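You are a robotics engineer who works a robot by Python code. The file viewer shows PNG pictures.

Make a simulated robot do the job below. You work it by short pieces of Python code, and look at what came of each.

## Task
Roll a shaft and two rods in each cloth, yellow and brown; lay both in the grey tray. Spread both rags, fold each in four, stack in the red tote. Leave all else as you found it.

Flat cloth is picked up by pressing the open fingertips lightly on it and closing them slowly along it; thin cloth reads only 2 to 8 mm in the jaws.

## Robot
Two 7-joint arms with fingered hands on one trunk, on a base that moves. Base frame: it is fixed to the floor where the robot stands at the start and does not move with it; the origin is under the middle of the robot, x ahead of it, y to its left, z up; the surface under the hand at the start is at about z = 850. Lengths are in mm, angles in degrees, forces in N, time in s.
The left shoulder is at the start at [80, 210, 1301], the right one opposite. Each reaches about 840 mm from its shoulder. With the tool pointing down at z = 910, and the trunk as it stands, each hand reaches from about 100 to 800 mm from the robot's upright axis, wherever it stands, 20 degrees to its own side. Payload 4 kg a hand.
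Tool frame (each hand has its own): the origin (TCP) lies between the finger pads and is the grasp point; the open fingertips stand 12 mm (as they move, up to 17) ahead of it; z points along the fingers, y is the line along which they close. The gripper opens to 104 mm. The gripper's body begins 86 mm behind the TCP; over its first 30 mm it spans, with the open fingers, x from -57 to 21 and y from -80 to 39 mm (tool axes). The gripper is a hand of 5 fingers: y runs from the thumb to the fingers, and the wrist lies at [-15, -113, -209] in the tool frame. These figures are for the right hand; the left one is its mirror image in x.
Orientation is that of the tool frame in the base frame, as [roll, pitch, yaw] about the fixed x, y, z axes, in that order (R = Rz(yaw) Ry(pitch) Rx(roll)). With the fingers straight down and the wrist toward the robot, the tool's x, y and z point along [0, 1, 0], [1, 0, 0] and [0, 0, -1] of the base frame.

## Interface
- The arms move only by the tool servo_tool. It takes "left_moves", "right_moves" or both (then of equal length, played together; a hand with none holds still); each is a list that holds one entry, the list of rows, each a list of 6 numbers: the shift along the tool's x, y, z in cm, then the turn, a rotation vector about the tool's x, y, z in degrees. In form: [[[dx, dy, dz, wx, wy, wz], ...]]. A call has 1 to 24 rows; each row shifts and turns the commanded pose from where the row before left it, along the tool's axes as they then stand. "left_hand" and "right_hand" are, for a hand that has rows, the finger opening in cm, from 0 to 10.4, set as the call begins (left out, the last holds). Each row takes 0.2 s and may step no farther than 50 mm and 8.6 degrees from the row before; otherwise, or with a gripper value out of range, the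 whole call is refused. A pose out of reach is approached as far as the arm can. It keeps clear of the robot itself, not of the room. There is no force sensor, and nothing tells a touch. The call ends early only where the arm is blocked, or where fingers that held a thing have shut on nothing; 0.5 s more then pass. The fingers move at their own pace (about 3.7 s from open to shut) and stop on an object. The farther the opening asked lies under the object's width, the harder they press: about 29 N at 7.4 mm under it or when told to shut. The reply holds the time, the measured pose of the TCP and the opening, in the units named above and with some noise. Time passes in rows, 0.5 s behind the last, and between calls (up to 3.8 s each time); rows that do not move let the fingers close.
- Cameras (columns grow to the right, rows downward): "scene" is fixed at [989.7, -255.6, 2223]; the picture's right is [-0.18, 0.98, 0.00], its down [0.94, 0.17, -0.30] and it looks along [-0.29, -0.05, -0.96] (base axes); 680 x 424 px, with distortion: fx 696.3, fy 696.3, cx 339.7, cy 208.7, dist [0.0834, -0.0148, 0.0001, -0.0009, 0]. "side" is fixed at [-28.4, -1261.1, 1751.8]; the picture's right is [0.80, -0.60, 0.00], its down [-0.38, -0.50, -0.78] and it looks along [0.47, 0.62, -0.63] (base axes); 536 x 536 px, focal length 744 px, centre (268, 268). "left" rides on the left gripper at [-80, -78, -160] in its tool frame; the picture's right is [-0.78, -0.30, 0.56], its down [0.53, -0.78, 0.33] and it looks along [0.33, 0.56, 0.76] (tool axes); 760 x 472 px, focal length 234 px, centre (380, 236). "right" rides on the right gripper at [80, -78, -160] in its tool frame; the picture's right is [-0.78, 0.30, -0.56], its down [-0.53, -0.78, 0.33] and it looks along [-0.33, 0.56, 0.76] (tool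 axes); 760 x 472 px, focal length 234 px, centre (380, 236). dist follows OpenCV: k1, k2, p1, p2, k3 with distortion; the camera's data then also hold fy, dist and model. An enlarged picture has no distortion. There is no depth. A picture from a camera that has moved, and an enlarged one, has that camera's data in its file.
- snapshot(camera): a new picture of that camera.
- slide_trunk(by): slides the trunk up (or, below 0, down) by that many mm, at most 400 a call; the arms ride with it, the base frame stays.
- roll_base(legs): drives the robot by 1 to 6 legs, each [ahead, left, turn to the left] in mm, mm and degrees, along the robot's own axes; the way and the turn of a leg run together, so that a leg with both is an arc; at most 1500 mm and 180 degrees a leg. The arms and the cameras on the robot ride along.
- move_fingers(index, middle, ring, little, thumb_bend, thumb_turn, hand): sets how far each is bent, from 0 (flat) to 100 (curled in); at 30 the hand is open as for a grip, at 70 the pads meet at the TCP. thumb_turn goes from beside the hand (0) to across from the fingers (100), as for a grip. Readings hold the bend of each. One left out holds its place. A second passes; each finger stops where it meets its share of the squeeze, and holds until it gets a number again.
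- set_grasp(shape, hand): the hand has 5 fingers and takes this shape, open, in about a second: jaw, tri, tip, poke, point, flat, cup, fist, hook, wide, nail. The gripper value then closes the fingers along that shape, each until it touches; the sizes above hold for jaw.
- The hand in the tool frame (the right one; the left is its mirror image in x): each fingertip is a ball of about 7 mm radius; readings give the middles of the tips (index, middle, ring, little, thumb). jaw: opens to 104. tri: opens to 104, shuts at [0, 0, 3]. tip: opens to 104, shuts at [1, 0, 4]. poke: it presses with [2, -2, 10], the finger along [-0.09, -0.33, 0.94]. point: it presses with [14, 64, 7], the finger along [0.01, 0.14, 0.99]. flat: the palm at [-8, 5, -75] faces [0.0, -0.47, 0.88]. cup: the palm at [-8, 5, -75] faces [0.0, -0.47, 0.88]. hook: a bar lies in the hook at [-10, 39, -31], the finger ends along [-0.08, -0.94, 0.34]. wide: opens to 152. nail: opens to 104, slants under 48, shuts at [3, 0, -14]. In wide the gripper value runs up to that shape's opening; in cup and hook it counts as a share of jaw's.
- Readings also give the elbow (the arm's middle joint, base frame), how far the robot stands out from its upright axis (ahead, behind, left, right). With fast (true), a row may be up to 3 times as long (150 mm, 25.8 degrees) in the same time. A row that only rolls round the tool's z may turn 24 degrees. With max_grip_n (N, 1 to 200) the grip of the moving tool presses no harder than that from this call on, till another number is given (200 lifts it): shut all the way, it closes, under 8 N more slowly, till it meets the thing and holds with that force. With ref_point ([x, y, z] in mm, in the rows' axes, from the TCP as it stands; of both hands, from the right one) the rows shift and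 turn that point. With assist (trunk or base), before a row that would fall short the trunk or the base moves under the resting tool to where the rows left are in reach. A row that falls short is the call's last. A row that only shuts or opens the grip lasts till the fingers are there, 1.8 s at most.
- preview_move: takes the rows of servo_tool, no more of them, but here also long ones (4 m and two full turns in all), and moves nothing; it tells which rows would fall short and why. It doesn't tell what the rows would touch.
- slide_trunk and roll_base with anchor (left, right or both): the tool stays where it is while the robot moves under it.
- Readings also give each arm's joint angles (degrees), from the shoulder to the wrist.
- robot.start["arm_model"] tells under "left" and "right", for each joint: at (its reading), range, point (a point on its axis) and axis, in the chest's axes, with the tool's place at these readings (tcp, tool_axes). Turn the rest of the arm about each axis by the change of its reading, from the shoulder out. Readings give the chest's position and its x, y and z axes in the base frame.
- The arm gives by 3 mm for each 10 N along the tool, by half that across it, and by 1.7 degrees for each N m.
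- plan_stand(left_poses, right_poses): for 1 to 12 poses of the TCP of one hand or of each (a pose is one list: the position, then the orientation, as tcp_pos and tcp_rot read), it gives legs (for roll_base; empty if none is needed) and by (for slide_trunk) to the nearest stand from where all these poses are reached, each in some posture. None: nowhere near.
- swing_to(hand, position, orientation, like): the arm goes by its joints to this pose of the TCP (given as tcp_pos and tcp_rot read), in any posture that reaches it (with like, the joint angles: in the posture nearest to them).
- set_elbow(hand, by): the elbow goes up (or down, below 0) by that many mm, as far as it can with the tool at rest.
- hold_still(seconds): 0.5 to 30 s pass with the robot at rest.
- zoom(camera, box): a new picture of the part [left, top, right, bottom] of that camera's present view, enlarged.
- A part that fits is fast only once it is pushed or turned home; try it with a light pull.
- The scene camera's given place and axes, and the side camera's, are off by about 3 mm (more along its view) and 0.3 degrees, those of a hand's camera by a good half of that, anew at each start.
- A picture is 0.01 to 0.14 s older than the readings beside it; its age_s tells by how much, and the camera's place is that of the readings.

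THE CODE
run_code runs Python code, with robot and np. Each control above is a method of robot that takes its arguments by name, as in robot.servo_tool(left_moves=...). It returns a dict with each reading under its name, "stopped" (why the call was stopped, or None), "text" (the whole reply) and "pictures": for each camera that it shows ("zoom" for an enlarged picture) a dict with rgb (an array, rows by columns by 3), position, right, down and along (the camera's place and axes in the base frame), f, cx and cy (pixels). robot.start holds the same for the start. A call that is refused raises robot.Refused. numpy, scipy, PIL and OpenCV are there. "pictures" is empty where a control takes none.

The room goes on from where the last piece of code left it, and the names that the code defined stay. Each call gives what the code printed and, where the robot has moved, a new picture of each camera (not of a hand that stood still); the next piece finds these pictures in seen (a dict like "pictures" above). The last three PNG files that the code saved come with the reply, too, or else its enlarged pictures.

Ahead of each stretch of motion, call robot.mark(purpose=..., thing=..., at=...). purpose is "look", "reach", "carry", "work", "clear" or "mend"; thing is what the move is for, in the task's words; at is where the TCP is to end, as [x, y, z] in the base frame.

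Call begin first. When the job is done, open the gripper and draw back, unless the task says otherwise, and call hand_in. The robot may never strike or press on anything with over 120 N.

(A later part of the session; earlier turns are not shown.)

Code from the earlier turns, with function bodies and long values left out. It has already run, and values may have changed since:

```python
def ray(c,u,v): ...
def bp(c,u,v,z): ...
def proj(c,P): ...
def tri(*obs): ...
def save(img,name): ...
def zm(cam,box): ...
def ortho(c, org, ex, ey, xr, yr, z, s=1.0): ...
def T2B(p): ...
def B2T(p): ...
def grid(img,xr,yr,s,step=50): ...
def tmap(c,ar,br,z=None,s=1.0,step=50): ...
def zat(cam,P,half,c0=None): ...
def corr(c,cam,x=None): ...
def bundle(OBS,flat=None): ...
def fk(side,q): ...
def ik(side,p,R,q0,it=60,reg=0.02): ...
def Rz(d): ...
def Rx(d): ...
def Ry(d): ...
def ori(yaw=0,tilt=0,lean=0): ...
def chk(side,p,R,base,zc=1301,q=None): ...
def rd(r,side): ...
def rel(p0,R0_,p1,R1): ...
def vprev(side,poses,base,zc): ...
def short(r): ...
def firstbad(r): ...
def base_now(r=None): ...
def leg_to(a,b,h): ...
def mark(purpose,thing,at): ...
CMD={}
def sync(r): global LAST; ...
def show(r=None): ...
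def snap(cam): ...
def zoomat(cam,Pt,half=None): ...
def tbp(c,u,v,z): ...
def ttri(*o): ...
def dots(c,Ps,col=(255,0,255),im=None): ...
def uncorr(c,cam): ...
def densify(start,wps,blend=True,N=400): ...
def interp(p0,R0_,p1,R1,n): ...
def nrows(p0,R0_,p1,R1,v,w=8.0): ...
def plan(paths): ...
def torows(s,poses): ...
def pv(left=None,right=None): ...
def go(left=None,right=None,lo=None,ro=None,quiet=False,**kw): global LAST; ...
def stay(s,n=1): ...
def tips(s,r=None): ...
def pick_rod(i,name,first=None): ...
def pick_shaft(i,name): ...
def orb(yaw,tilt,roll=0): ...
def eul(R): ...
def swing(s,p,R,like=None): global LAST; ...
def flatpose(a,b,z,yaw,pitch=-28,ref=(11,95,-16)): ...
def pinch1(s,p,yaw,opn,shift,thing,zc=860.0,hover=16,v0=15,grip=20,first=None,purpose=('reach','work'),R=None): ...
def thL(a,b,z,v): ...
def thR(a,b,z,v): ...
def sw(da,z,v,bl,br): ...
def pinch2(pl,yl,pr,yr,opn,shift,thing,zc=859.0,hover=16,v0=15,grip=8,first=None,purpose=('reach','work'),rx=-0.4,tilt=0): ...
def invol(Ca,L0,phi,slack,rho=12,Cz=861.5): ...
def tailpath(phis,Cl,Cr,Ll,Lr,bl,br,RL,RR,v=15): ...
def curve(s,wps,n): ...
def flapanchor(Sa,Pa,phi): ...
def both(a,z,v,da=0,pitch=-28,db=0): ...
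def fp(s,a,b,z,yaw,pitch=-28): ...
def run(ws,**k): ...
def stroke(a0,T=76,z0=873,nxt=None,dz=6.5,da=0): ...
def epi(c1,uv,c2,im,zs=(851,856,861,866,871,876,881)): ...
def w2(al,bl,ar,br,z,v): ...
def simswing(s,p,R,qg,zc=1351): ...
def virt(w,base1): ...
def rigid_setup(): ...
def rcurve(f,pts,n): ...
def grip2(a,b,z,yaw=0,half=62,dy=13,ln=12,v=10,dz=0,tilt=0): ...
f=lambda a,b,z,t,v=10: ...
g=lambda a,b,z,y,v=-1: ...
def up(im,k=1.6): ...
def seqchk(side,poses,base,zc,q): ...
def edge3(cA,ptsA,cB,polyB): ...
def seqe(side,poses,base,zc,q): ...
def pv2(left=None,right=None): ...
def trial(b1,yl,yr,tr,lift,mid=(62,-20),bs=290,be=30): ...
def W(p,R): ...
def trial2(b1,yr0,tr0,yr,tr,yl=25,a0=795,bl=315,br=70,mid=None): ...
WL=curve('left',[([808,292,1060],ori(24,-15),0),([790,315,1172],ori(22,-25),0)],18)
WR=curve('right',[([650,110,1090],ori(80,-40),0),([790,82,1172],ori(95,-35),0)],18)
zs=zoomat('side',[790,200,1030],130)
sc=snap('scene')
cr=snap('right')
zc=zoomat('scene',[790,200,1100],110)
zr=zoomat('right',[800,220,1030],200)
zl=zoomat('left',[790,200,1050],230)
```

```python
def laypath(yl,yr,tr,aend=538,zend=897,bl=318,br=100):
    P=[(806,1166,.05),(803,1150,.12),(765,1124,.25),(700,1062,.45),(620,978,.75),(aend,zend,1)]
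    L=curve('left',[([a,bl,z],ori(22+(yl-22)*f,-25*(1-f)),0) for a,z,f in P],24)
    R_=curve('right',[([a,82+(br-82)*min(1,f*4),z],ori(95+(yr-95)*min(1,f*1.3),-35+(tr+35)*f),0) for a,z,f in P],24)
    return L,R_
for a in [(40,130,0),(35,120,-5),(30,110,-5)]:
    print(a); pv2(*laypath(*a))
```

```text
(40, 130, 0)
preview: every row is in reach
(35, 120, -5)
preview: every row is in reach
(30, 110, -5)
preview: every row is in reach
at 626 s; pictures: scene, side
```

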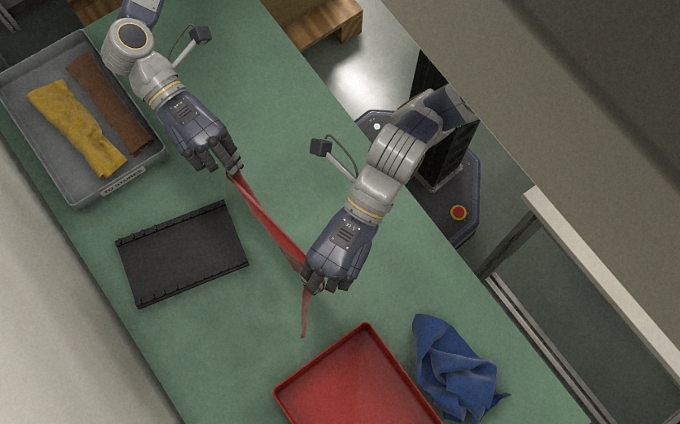

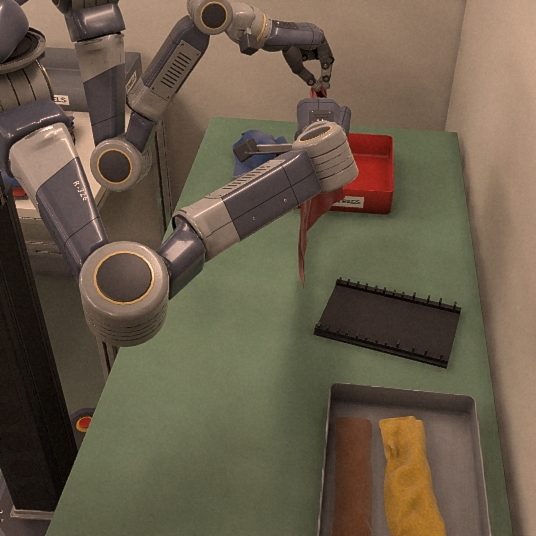

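```python
L,R_=laypath(40,130,0)
mark('work','red rag',L[-1][0])
go(left=L[:14],right=R_[:14])
zc=zoomat('scene',[720,200,900],110); save(zc['rgb'],'zc.png')
zr=zoomat('right',[700,200,950],200); save(zr['rgb'],'zr.png')
zs=zoomat('side',[720,200,930],110); save(zs['rgb'],'zs.png')
```

```text
t 629.5 stopped None base [332.2  41.1   4.9] chest z 1350.7
  left [ 648.3  318.4 1009.4] err [-0.6  0.4  1.1] [-0.1 -0.2 -0.2] open 0.0 q [-62.0, -37.3, 32.1, 134.5, -23.1, -81.9, 66.6] elb [ 279.5  419.7 1123. ]
  right [ 652.2  100.2 1011.2] err [ 0.3  0.2 -0.3] [ 0.   0.  -0.2] open 0.0 q [34.9, 64.6, -101.6, 94.3, 111.1, -57.3, -72.6] elb [ 659. -309. 1226.]
at 630 s; pictures: scene, right, left, side, zc.png, zr.png, zs.png
```

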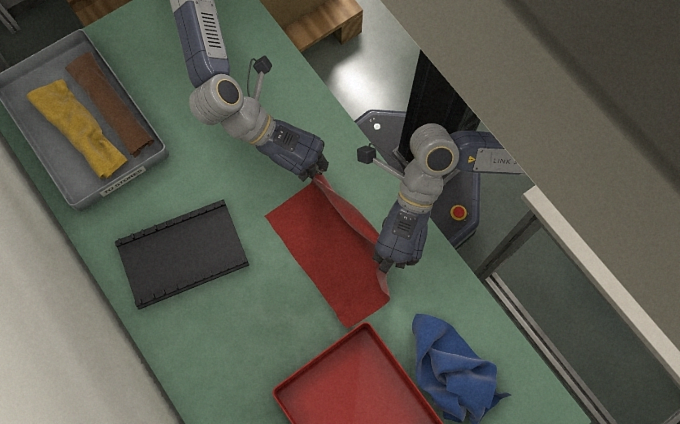

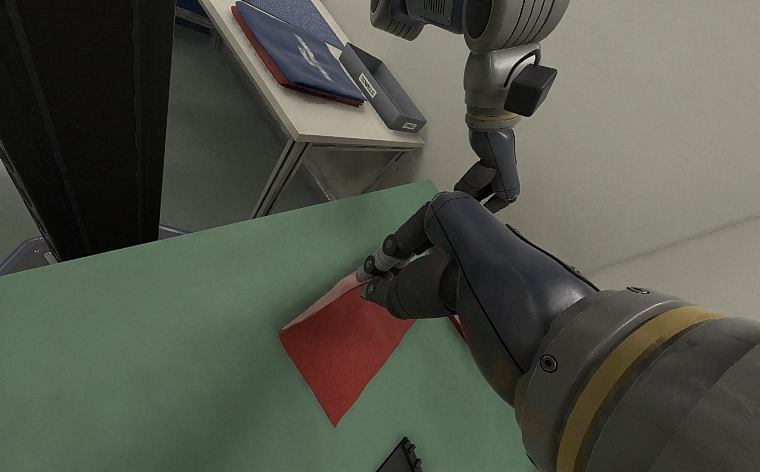

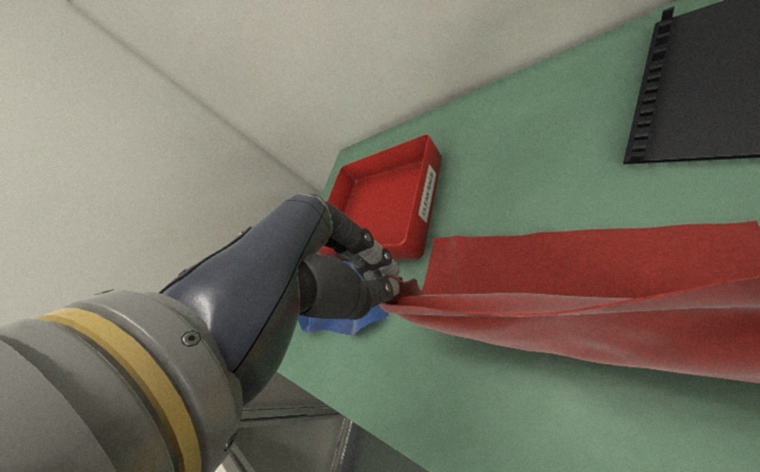

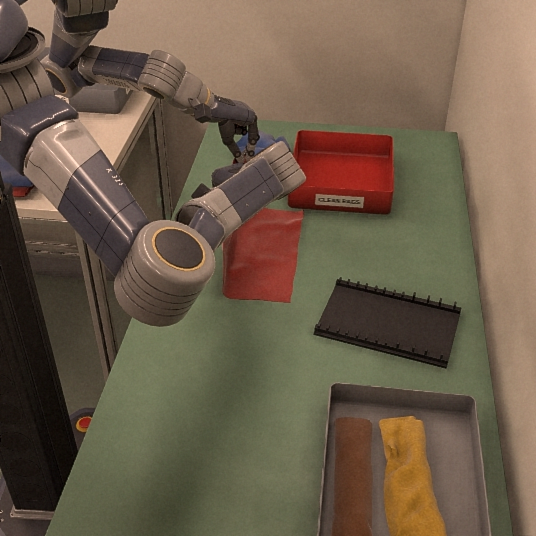

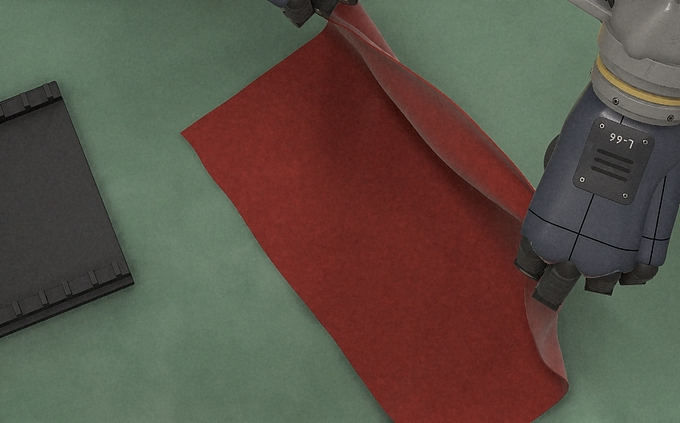

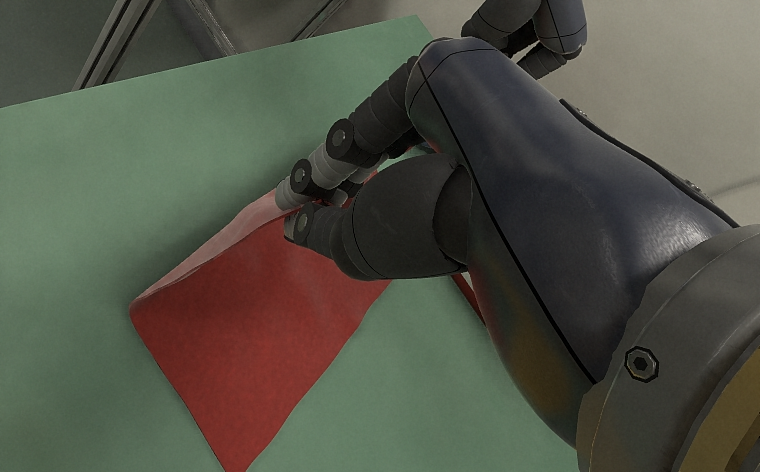

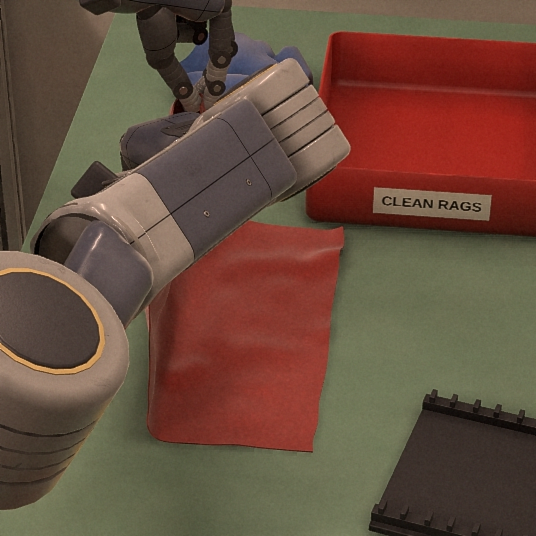

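```python
sc=snap('scene')
print('far right',tbp(zc,181,133,853),tbp(zs,312,451,853),'far left',tbp(sc,347,327,855),tbp(zs,344,228,858))
print('bend right',tbp(zs,155,437,860),'bend left',tbp(zc,568,385,860))
save(tmap(sc,(480,880),(0,420),853,2,50),'m.png')
```

```text
far right [769.1  83.6 853. ] [768.7  79.7 853. ] far left [762.9 366.1 855. ] [765.5 365.6 858. ]
bend right [651.7  72.1 860. ] bend left [661.2 369.1 860. ]
at 630 s; pictures: m.png
```

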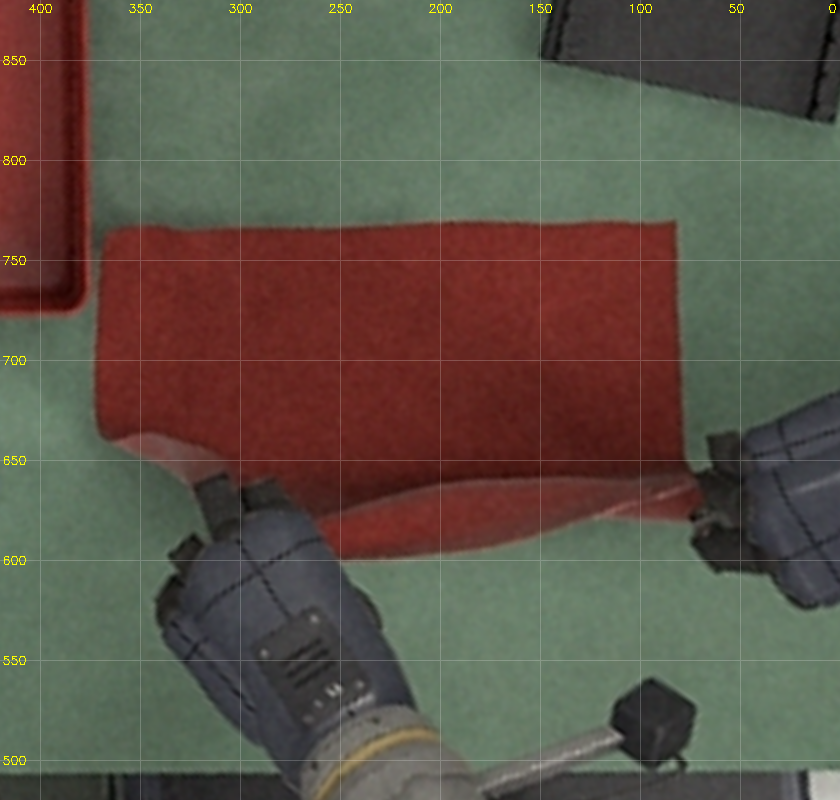

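```python
L=curve('left',[([590,322,955],ori(37,-4),0),([522,325,893],ori(42,0),0)],12)
R_=curve('right',[([590,99,955],ori(128,-6),0),([518,98,893],ori(133,0),0)],12)
assert pv(L,R_)
mark('work','red rag',L[-1][0])
go(left=L,right=R_)
zc=zoomat('scene',[630,220,880],110); save(zc['rgb'],'zc.png')
zr=zoomat('right',[540,130,880],150); save(zr['rgb'],'zr.png')
zl=zoomat('left',[540,310,880],150); save(zl['rgb'],'zl.png')
```

```text
preview: every row is in reach
t 632.7 stopped None base [332.2  41.1   4.9] chest z 1350.6
  left [521.3 325.4 893.8] err [-0.7  0.4  0.8] [-0.1  0.1  0.2] open 0.0 q [-50.3, -56.2, 5.4, 123.4, -35.3, -67.8, 98.3] elb [ 210.6  444.7 1200. ]
  right [517.6  98.3 892.8] err [-0.4  0.3 -0.2] [0.1 0.1 0. ] open 0.0 q [22.7, 57.8, -124.0, 100.6, 78.7, -39.6, -50.1] elb [ 675.4 -251.3 1200. ]
at 633 s; pictures: scene, right, left, side, zc.png, zr.png, zl.png
```

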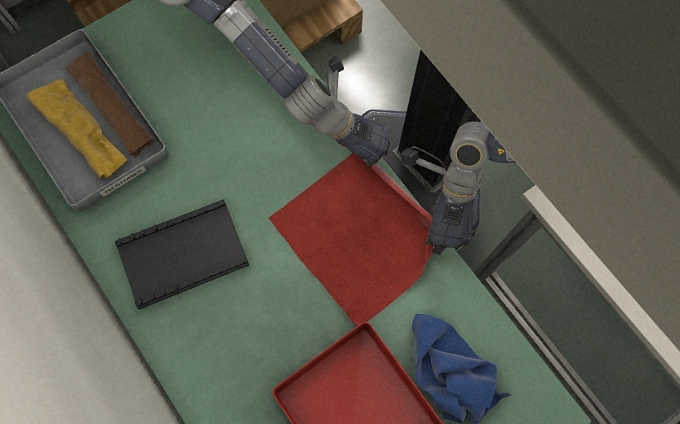

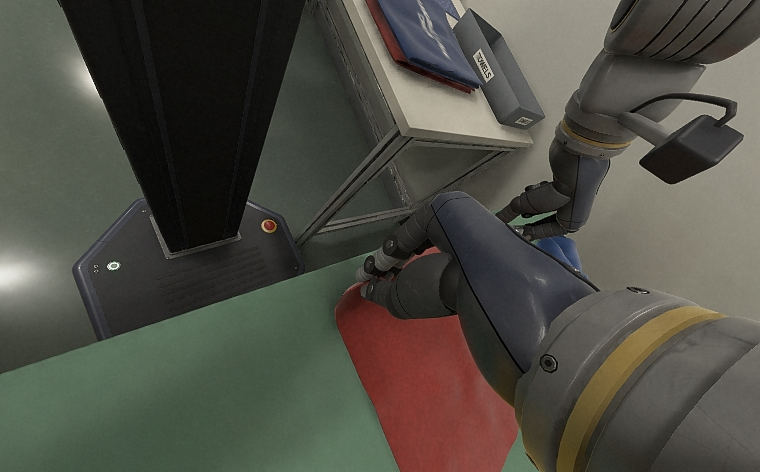

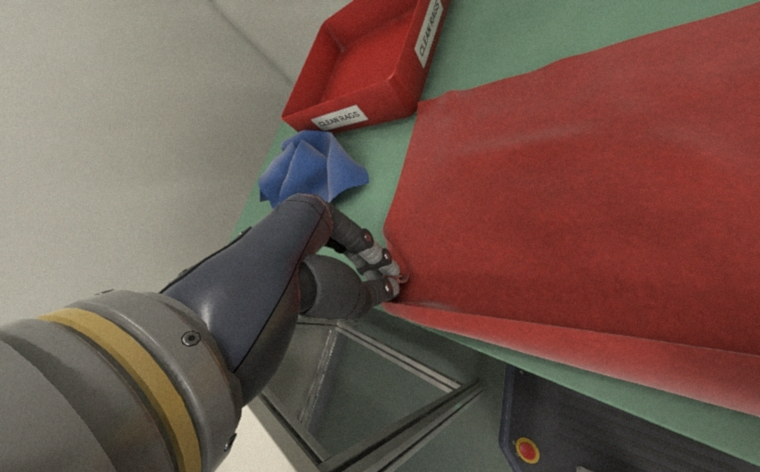

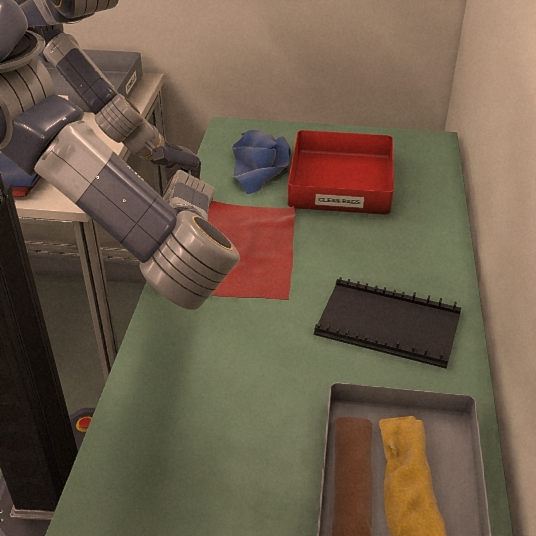

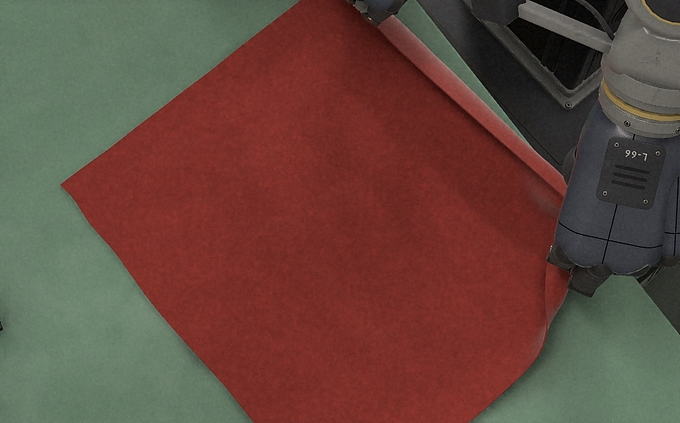

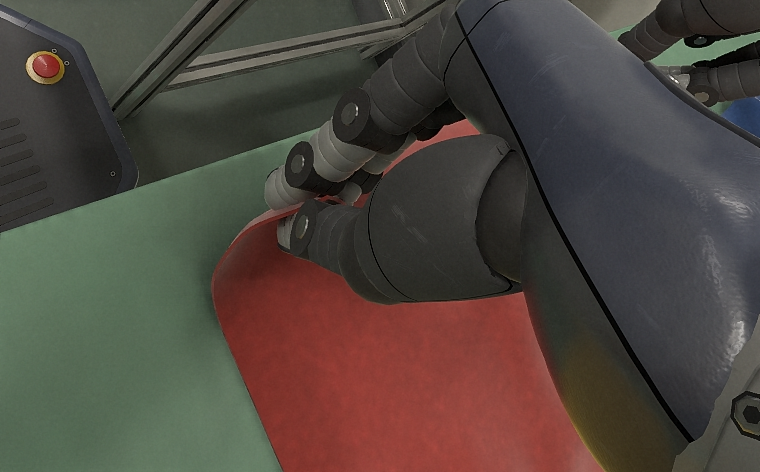

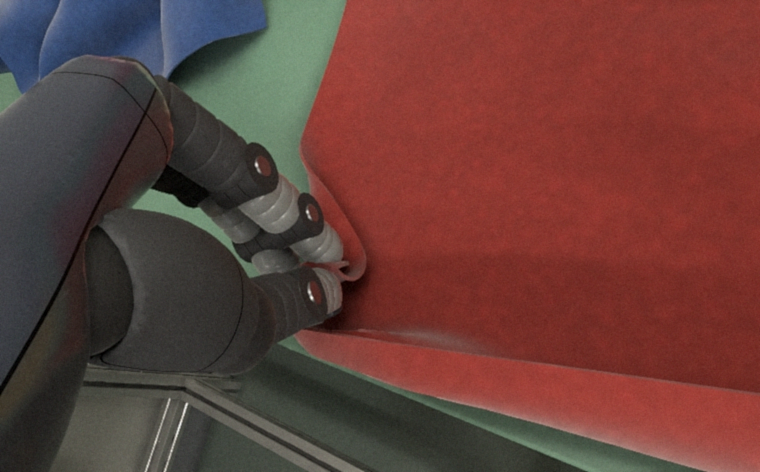

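```python
L=[([520,328,890],ori(42,0),-3),([505,352,880],ori(38,0),-3),([492,378,884],ori(32,0),-3),([505,385,925],ori(25,0),-3)]
R_=[([516,97,890],ori(133,0),-3),([497,92,880],ori(130,0),-3),([478,80,884],ori(126,0),-3),([495,70,925],ori(115,0),-3)]
assert pv(L,R_)
mark('clear','red rag',L[-1][0])
go(left=L,right=R_,lo=30,ro=30)
sc=snap('scene'); save(tmap(sc,(440,880),(0,440),853,2,50),'m.png')
zr=zoomat('right',[520,130,860],150); save(zr['rgb'],'zr.png')
zl=zoomat('left',[520,330,860],150); save(zl['rgb'],'zl.png')
```

```text
preview: every row is in reach
t 635.7 stopped None base [332.2  41.1   4.9] chest z 1350.4
  left [504.3 384.  926.5] err [-0.7 -1.   1.5] [ 0.1  0.  -0.3] open 31.2 q [-17.4, -66.5, 24.4, 127.0, 5.7, -30.1, 29.2] elb [ 117.5  313.8 1248. ]
  right [495.2  69.8 924.4] err [ 0.2 -0.2 -0.6] [0.3 0.  0.1] open 31.8 q [41.0, 54.1, -132.4, 116.6, 50.3, -41.1, -20.5] elb [ 627.1 -315.  1185. ]
at 636 s; pictures: scene, right, left, side, m.png, zr.png, zl.png
```

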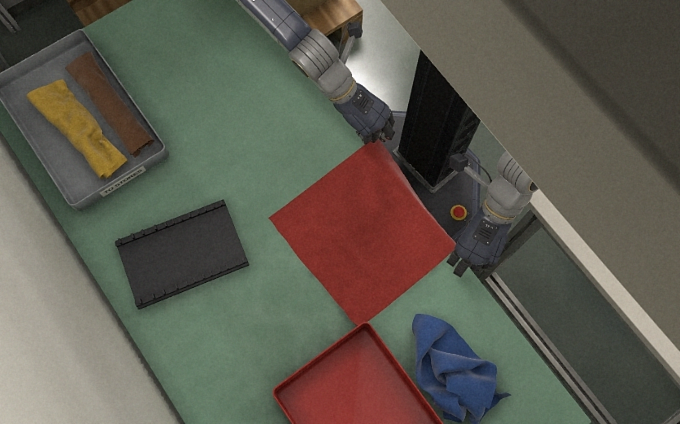

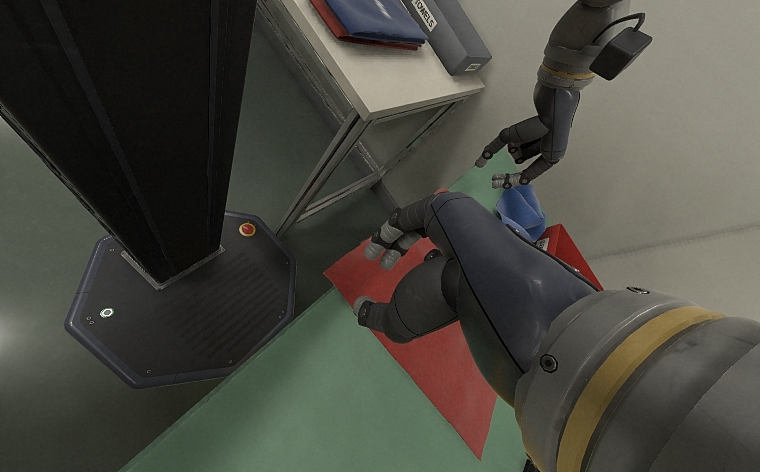

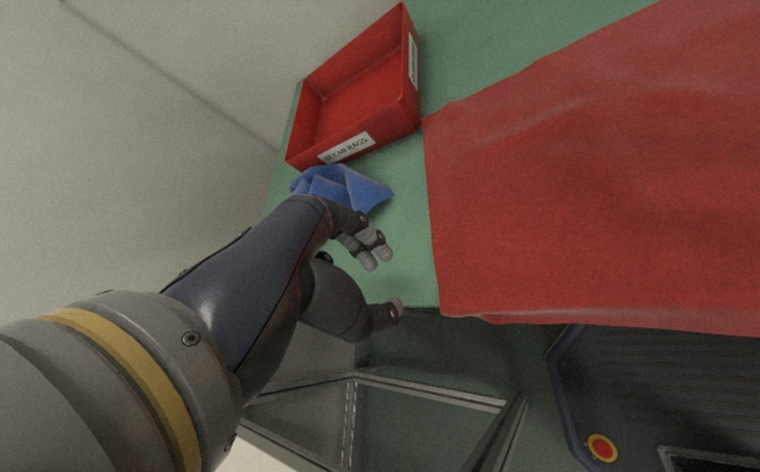

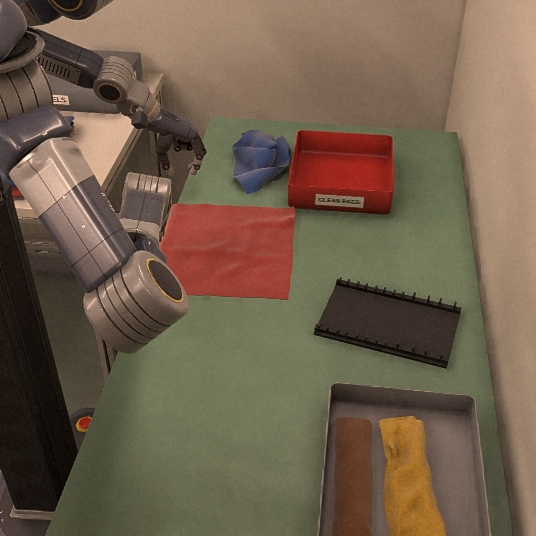

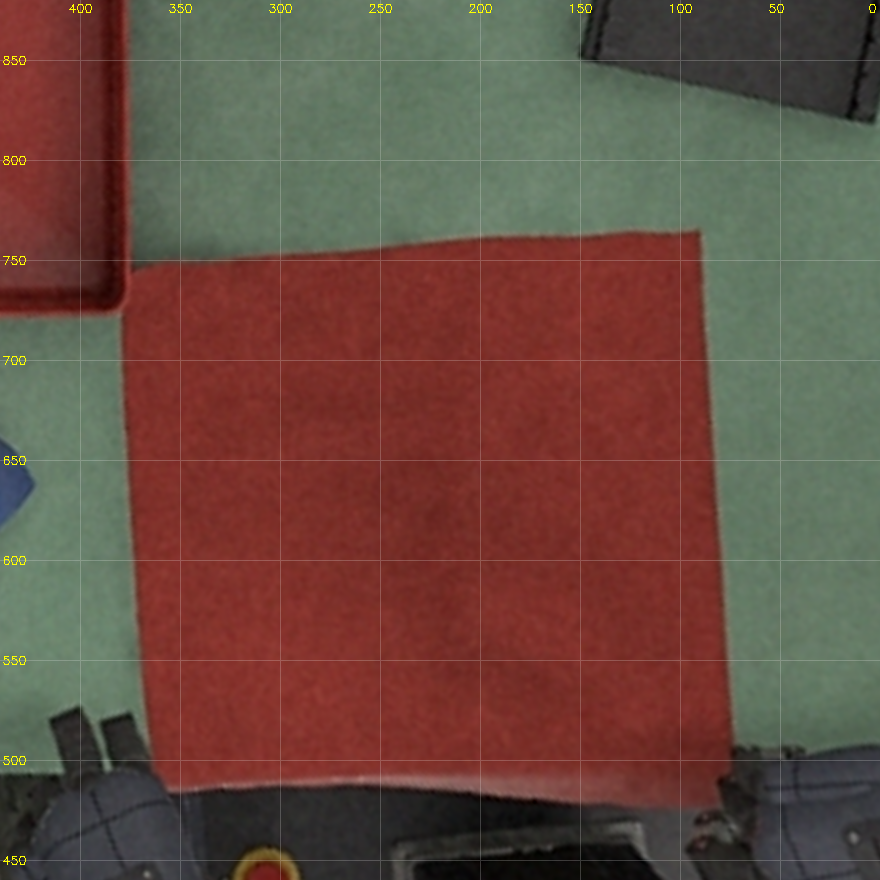

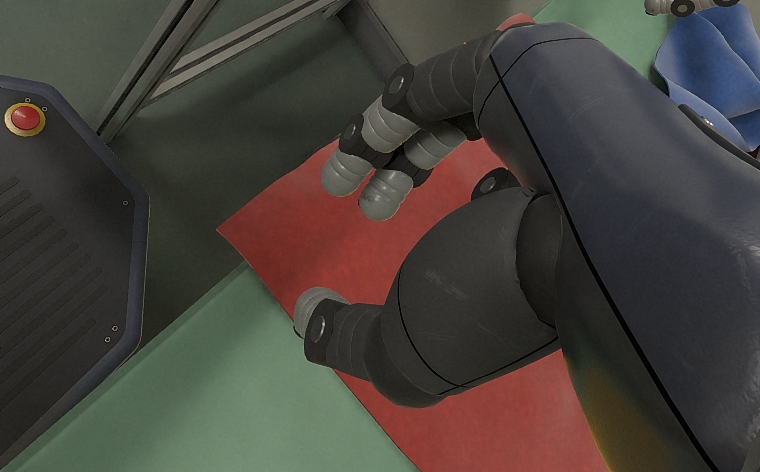

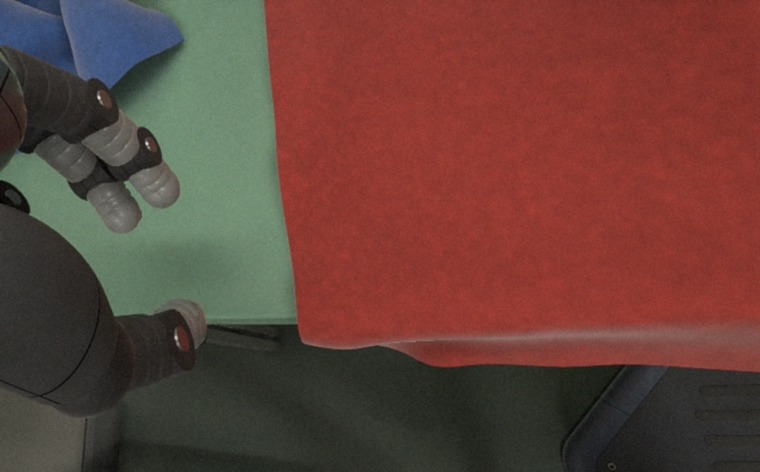

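```python
zl=zoomat('left',[645,535,875],55); zc=zoomat('scene',[645,535,875],65); zs=zoomat('side',[645,535,875],42)
save(zl['rgb'],'zl.png'); save(zc['rgb'],'zc.png'); save(zs['rgb'],'zs.png')
```

```text
at 636 s; pictures: zl.png, zc.png, zs.png
```

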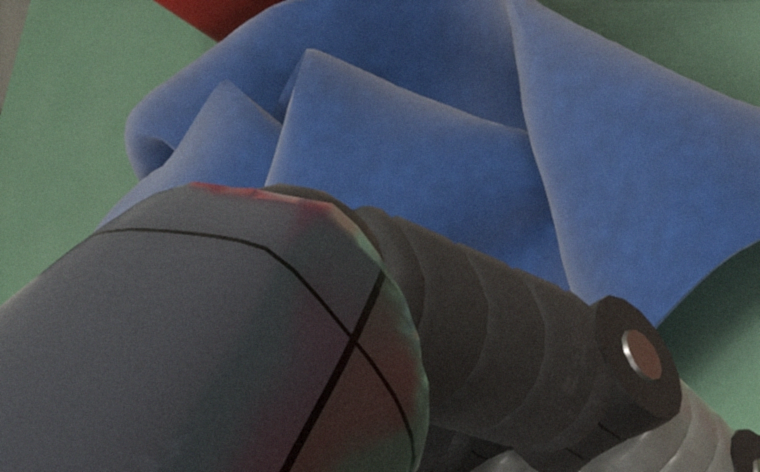

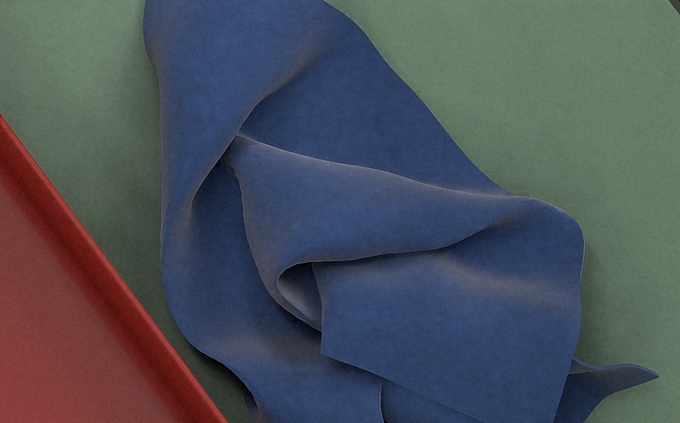

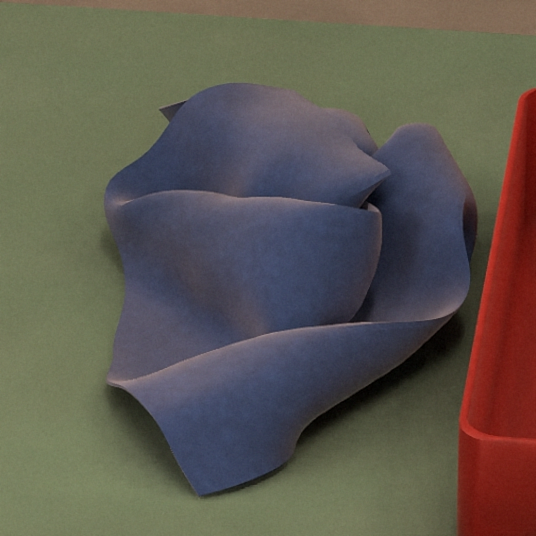

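```python
Rp=ori(62,0)@Rx(-1.0); P1=np.array([715,150,860.3])
L=curve('left',[([600,430,990],ori(10,0),0),([650,610,1010],ori(-15,0),0)],15)
R_=curve('right',[([600,110,945],ori(85,0),0),([712,149,915],Rp,0),(P1+[0,0,12],Rp,0)],15)
L+= [(L[-1][0],L[-1][1],-1)]*2; R_+=[(P1+[0,0,4],Rp,-1),(P1,Rp,-2)]
Rp2=ori(58.5,0)@Rx(-1.0); P2=np.array([750,108,860.3])
assert pv(L,R_+[])
pv(right=R_+[(P2,Rp2,0),(P2+[0,0,60],Rp2,0)])
mark('reach','red rag',P1)
go(left=L,right=R_,lo=36,ro=58)
print(tips('right')[[0,1,4]])
mark('work','red rag',P2)
go(right=[(P1+[1.5,-1.8,0],Rp,-1),(P2-[1.5,-1.8,0],Rp2,-6),(P2,Rp2,-1),(P2+[0,0,10],Rp2,-2),(P2+[-12,12,50],Rp2,-2)])
sc=snap('scene'); save(tmap(sc,(440,880),(0,440),853,2,50),'m.png')
zl=zoomat('left',[645,540,875],150); save(zl['rgb'],'zl.png')
```

```text
preview: every row is in reach
preview: every row is in reach
t 640.5 stopped None base [332.2  41.1   4.9] chest z 1351.1
  left [ 649.2  610.1 1010.1] err [-0.8  0.1  0.1] [0.  0.1 0.3] open 36.0 q [-75.6, -55.2, 105.5, 79.3, 82.3, -73.6, -54.6] elb [ 296.   484.5 1176. ]
  right [715.2 151.3 862.8] err [0.2 1.3 2.5] [-0.3 -0.1  0.1] open 59.1 q [29.5, 33.0, -97.8, 84.3, 26.8, -43.5, 9.9] elb [ 575.1 -242.8 1101. ]
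[[724.6 187.5 859.5]
 [739.6 179.4 858.9]
 [698.2 119.1 859. ]]
t 643.4 stopped None base [332.2  41.1   4.9] chest z 1350.7
  left [ 649.6  610.2 1010.1] err [-0.4  0.2  0.1] [0.  0.1 0.3] open 36.0 q [-75.6, -55.3, 105.5, 79.3, 82.4, -73.7, -54.6] elb [ 295.3  485.2 1176. ]
  right [738.7 120.8 910.5] err [0.7 0.8 0.2] [ 0.1  0.  -0.2] open 59.1 q [36.4, 37.6, -97.8, 93.0, 30.6, -49.8, 11.0] elb [ 580.4 -269.8 1115. ]
at 643 s; pictures: scene, right, left, side, m.png, zl.png
```

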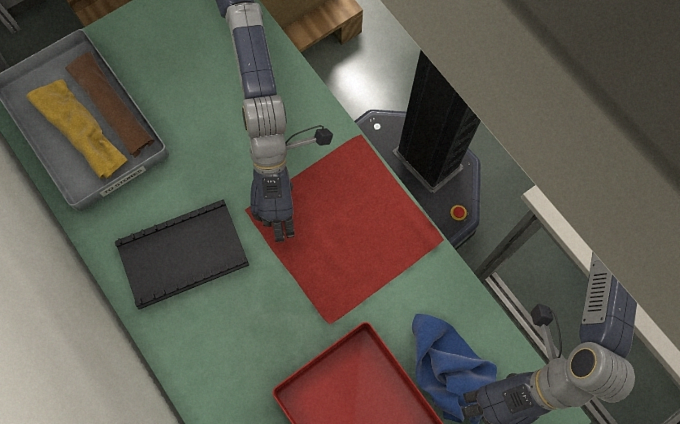

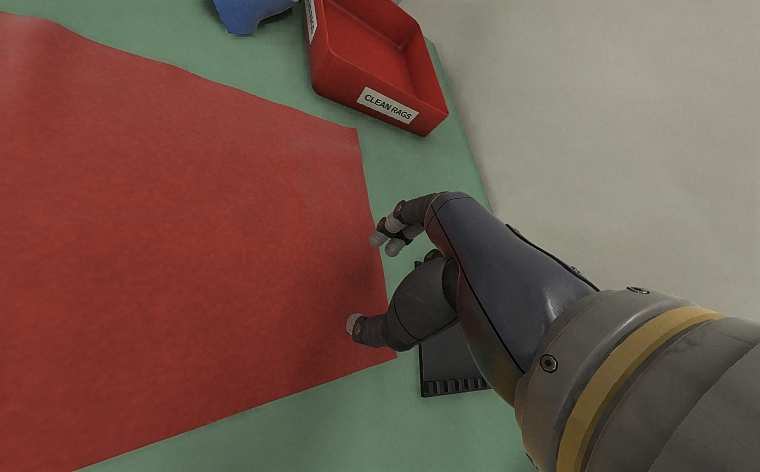

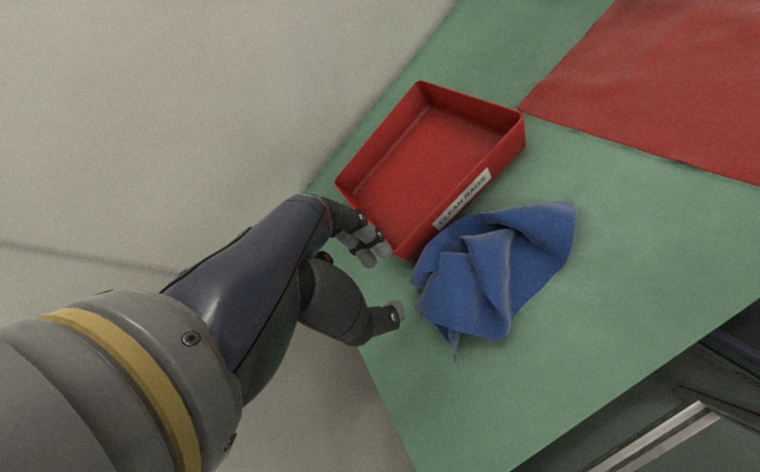

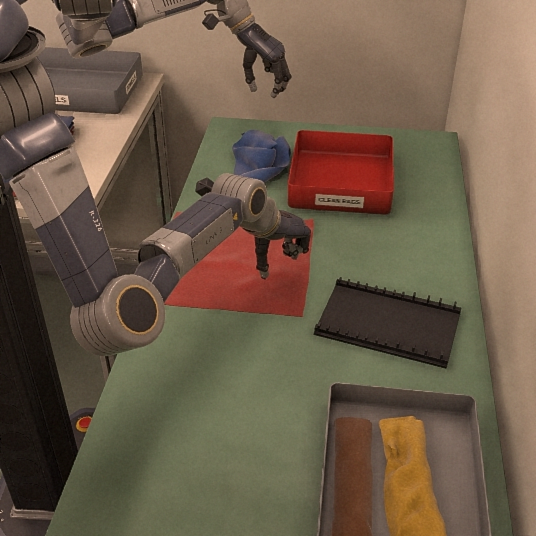

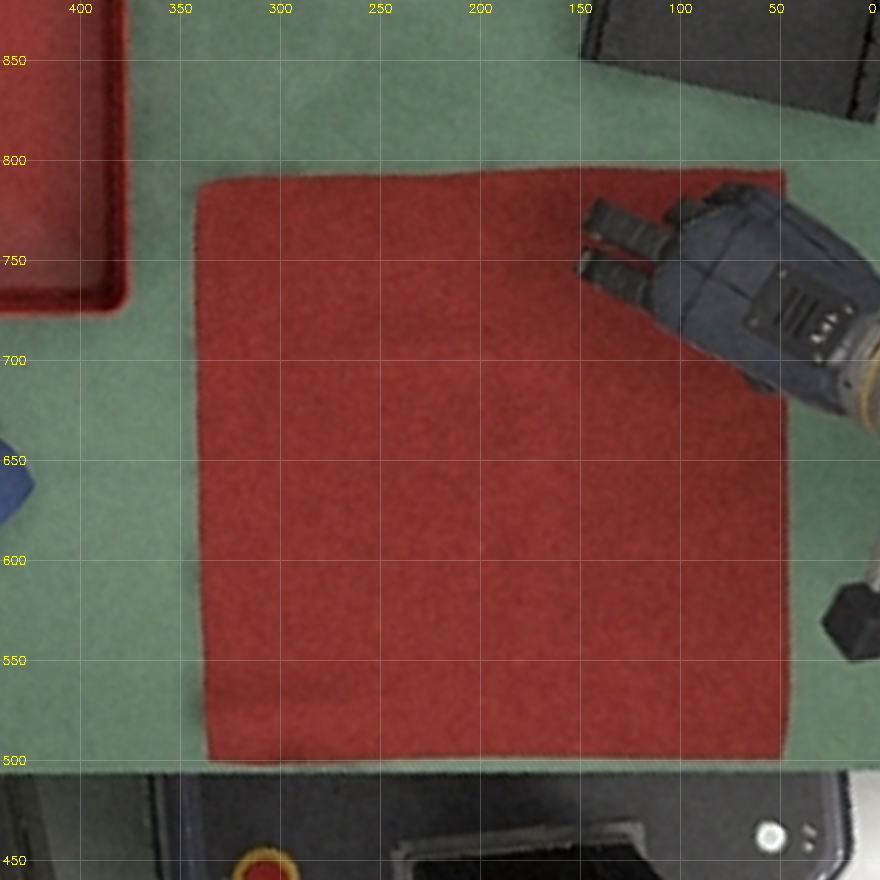

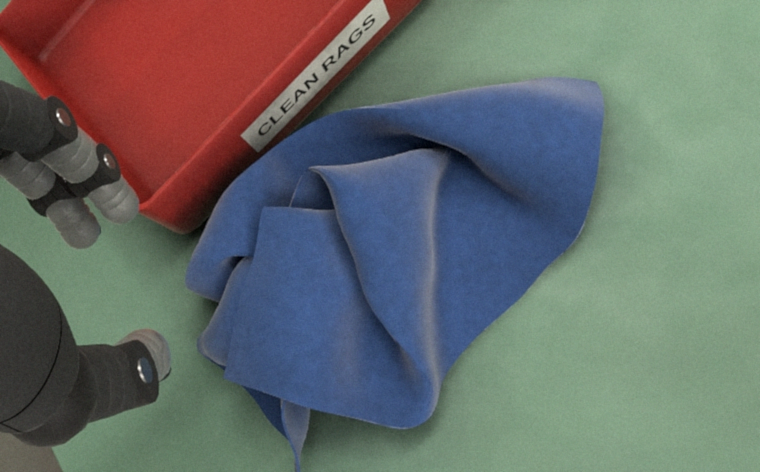

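```python
zl1=zoomat('left',[640,600,880],75); zl2=zoomat('left',[630,480,870],75); zr=zoomat('right',[640,520,880],65)
def enh(im,g=1.5): return np.clip(im.astype(float)*g,0,255).astype(np.uint8)
save(up(enh(zl1['rgb']),2),'zl1.png'); save(up(enh(zl2['rgb']),2),'zl2.png'); save(enh(zr['rgb']),'zr.png')
```

```text
at 643 s; pictures: zl1.png, zl2.png, zr.png
```

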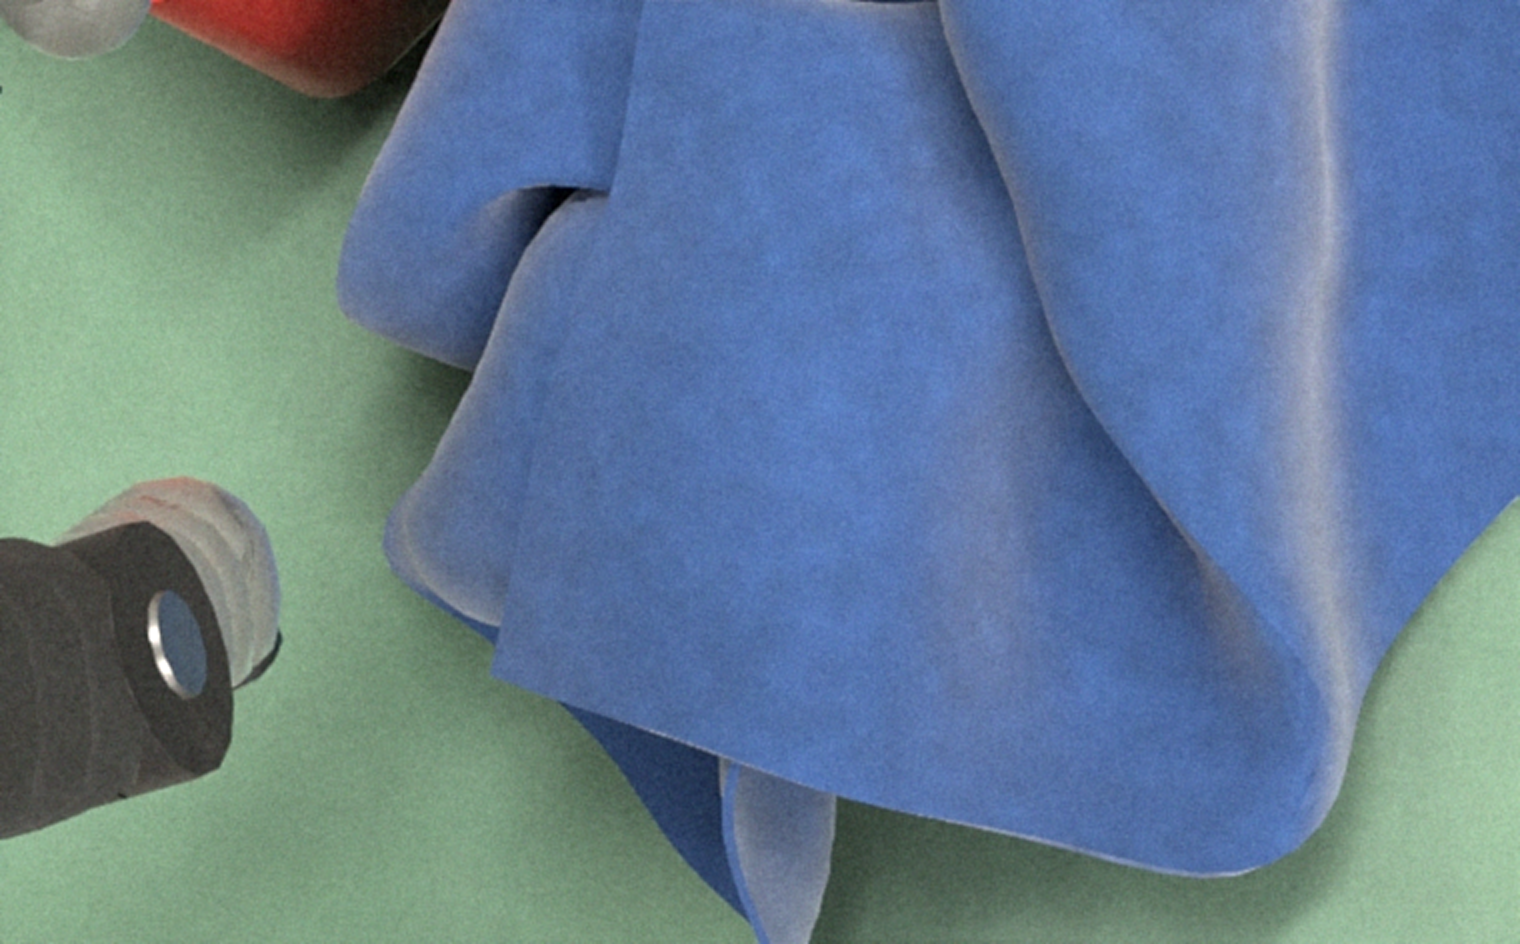

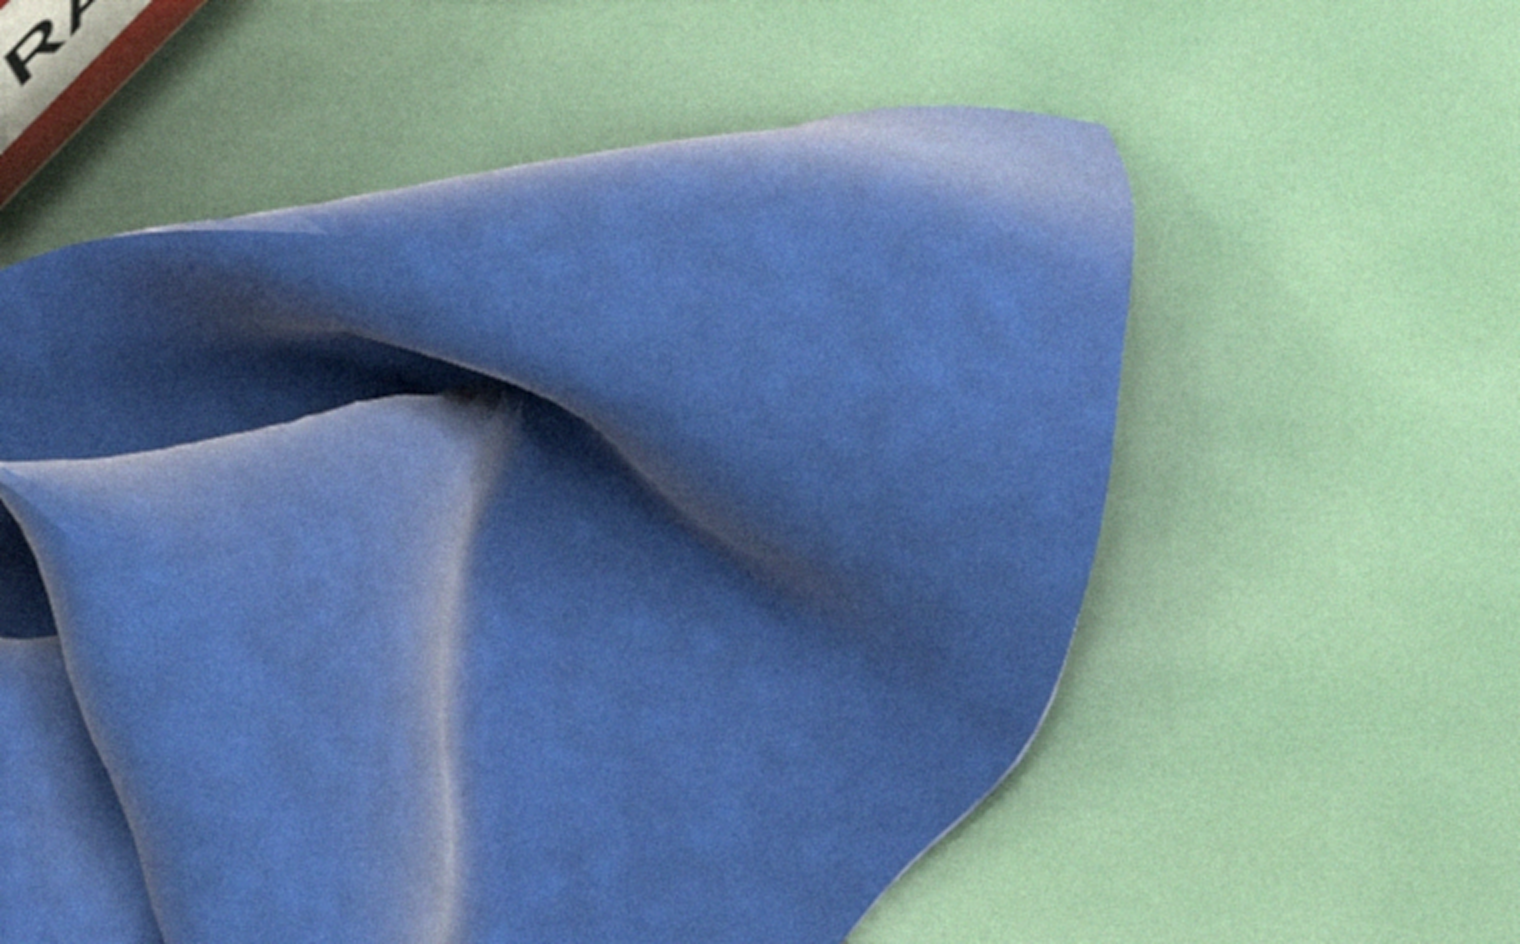

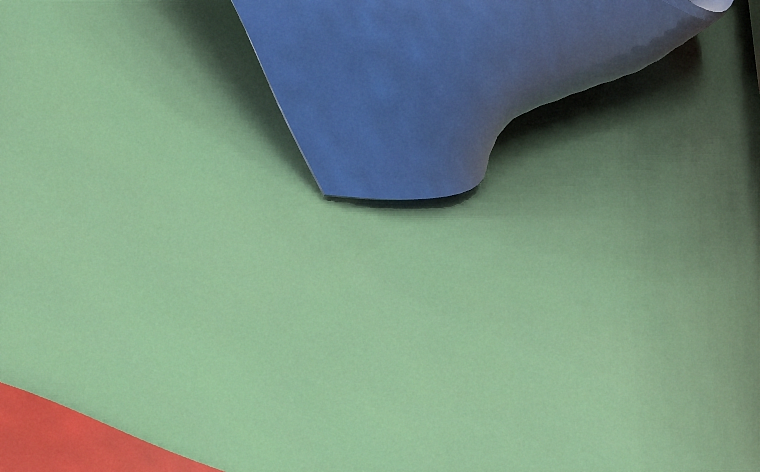

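```python
print('B1',ttri((zl2,1108/2,127/2),(zr,325,196),(zs,200,496)))
print('near edge'); edge3(zl2,[(1132/2,200/2),(1128/2,320/2),(1110/2,480/2),(1075/2,630/2),(1020/2,765/2),(900/2,875/2)],zs,[(200,496),(180,462),(160,428),(143,405),(125,388),(108,382),(112,360),(120,315),(127,285)])
print('far edge'); edge3(zl2,[(1040/2,115/2),(950/2,106/2),(870/2,110/2)],zr,[(325,196),(380,200),(430,198),(470,190),(485,178)])
zs2=zoomat('side',[640,610,890],30); zc2=zoomat('scene',[640,600,890],60)
save(enh(zs2['rgb']),'zs2.png'); save(enh(zc2['rgb']),'zc2.png')
for z in (870,885,900,915): 
    P=tbp(zl1,246,338.5,z); print(P.round(1),np.round(proj(zs2,T2B(P))),np.round(proj(zc,T2B(P))),np.round(proj(cr,T2B(P)),1))
print('B2',ttri((zl,262,207),(zc,322,354),(zs,390,172)))
print('B3',ttri((zc,658,377),(zs,160,110)))
```

```text
B1 (array([636.6, 422.4, 851. ]), array([0.9, 1.6, 0.8]))
near edge
(566.0, 100.0) [627.8 431.7 860.3] [0. 0.] [176. 456.]
(564.0, 160.0) [617.8 444.9 866. ] [0. 0.] [153. 419.]
(555.0, 240.0) [602.9 467.6 891.7] [0. 0.] [120. 318.]
(537.5, 315.0) [599.8 473.  860.8] [0. 0.] [116. 385.]
(510.0, 382.5) [594.6 486.  853.6] [0. 0.] [108. 382.]
(450.0, 437.5) [593.7 502.9 855.3] [0. 0.] [113. 352.]
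far edge
(520.0, 57.5) [643.  425.4 852.8] [0. 0.] [374. 200.]
(475.0, 53.0) [650.2 429.8 854.1] [0. 0.] [417. 199.]
(435.0, 55.0) [655.9 434.9 854.8] [0.1 0.1] [450. 194.]
[646.5 645.3 870. ] [311. 272.] [527. 474.] [284.8 220.8]
[641.9 640.7 885. ] [291. 229.] [537. 454.] [285.3 217. ]
[637.3 636.  900. ] [272. 186.] [548. 434.] [285.9 213.1]
[632.7 631.4 915. ] [252. 142.] [559. 413.] [286.5 209.1]
B2 (array([685.1, 568.6, 898.7]), array([1. , 0.6, 0.7]))
B3 (array([588. , 646.1, 873.7]), array([0., 0.]))
at 643 s; pictures: zs2.png, zc2.png
```

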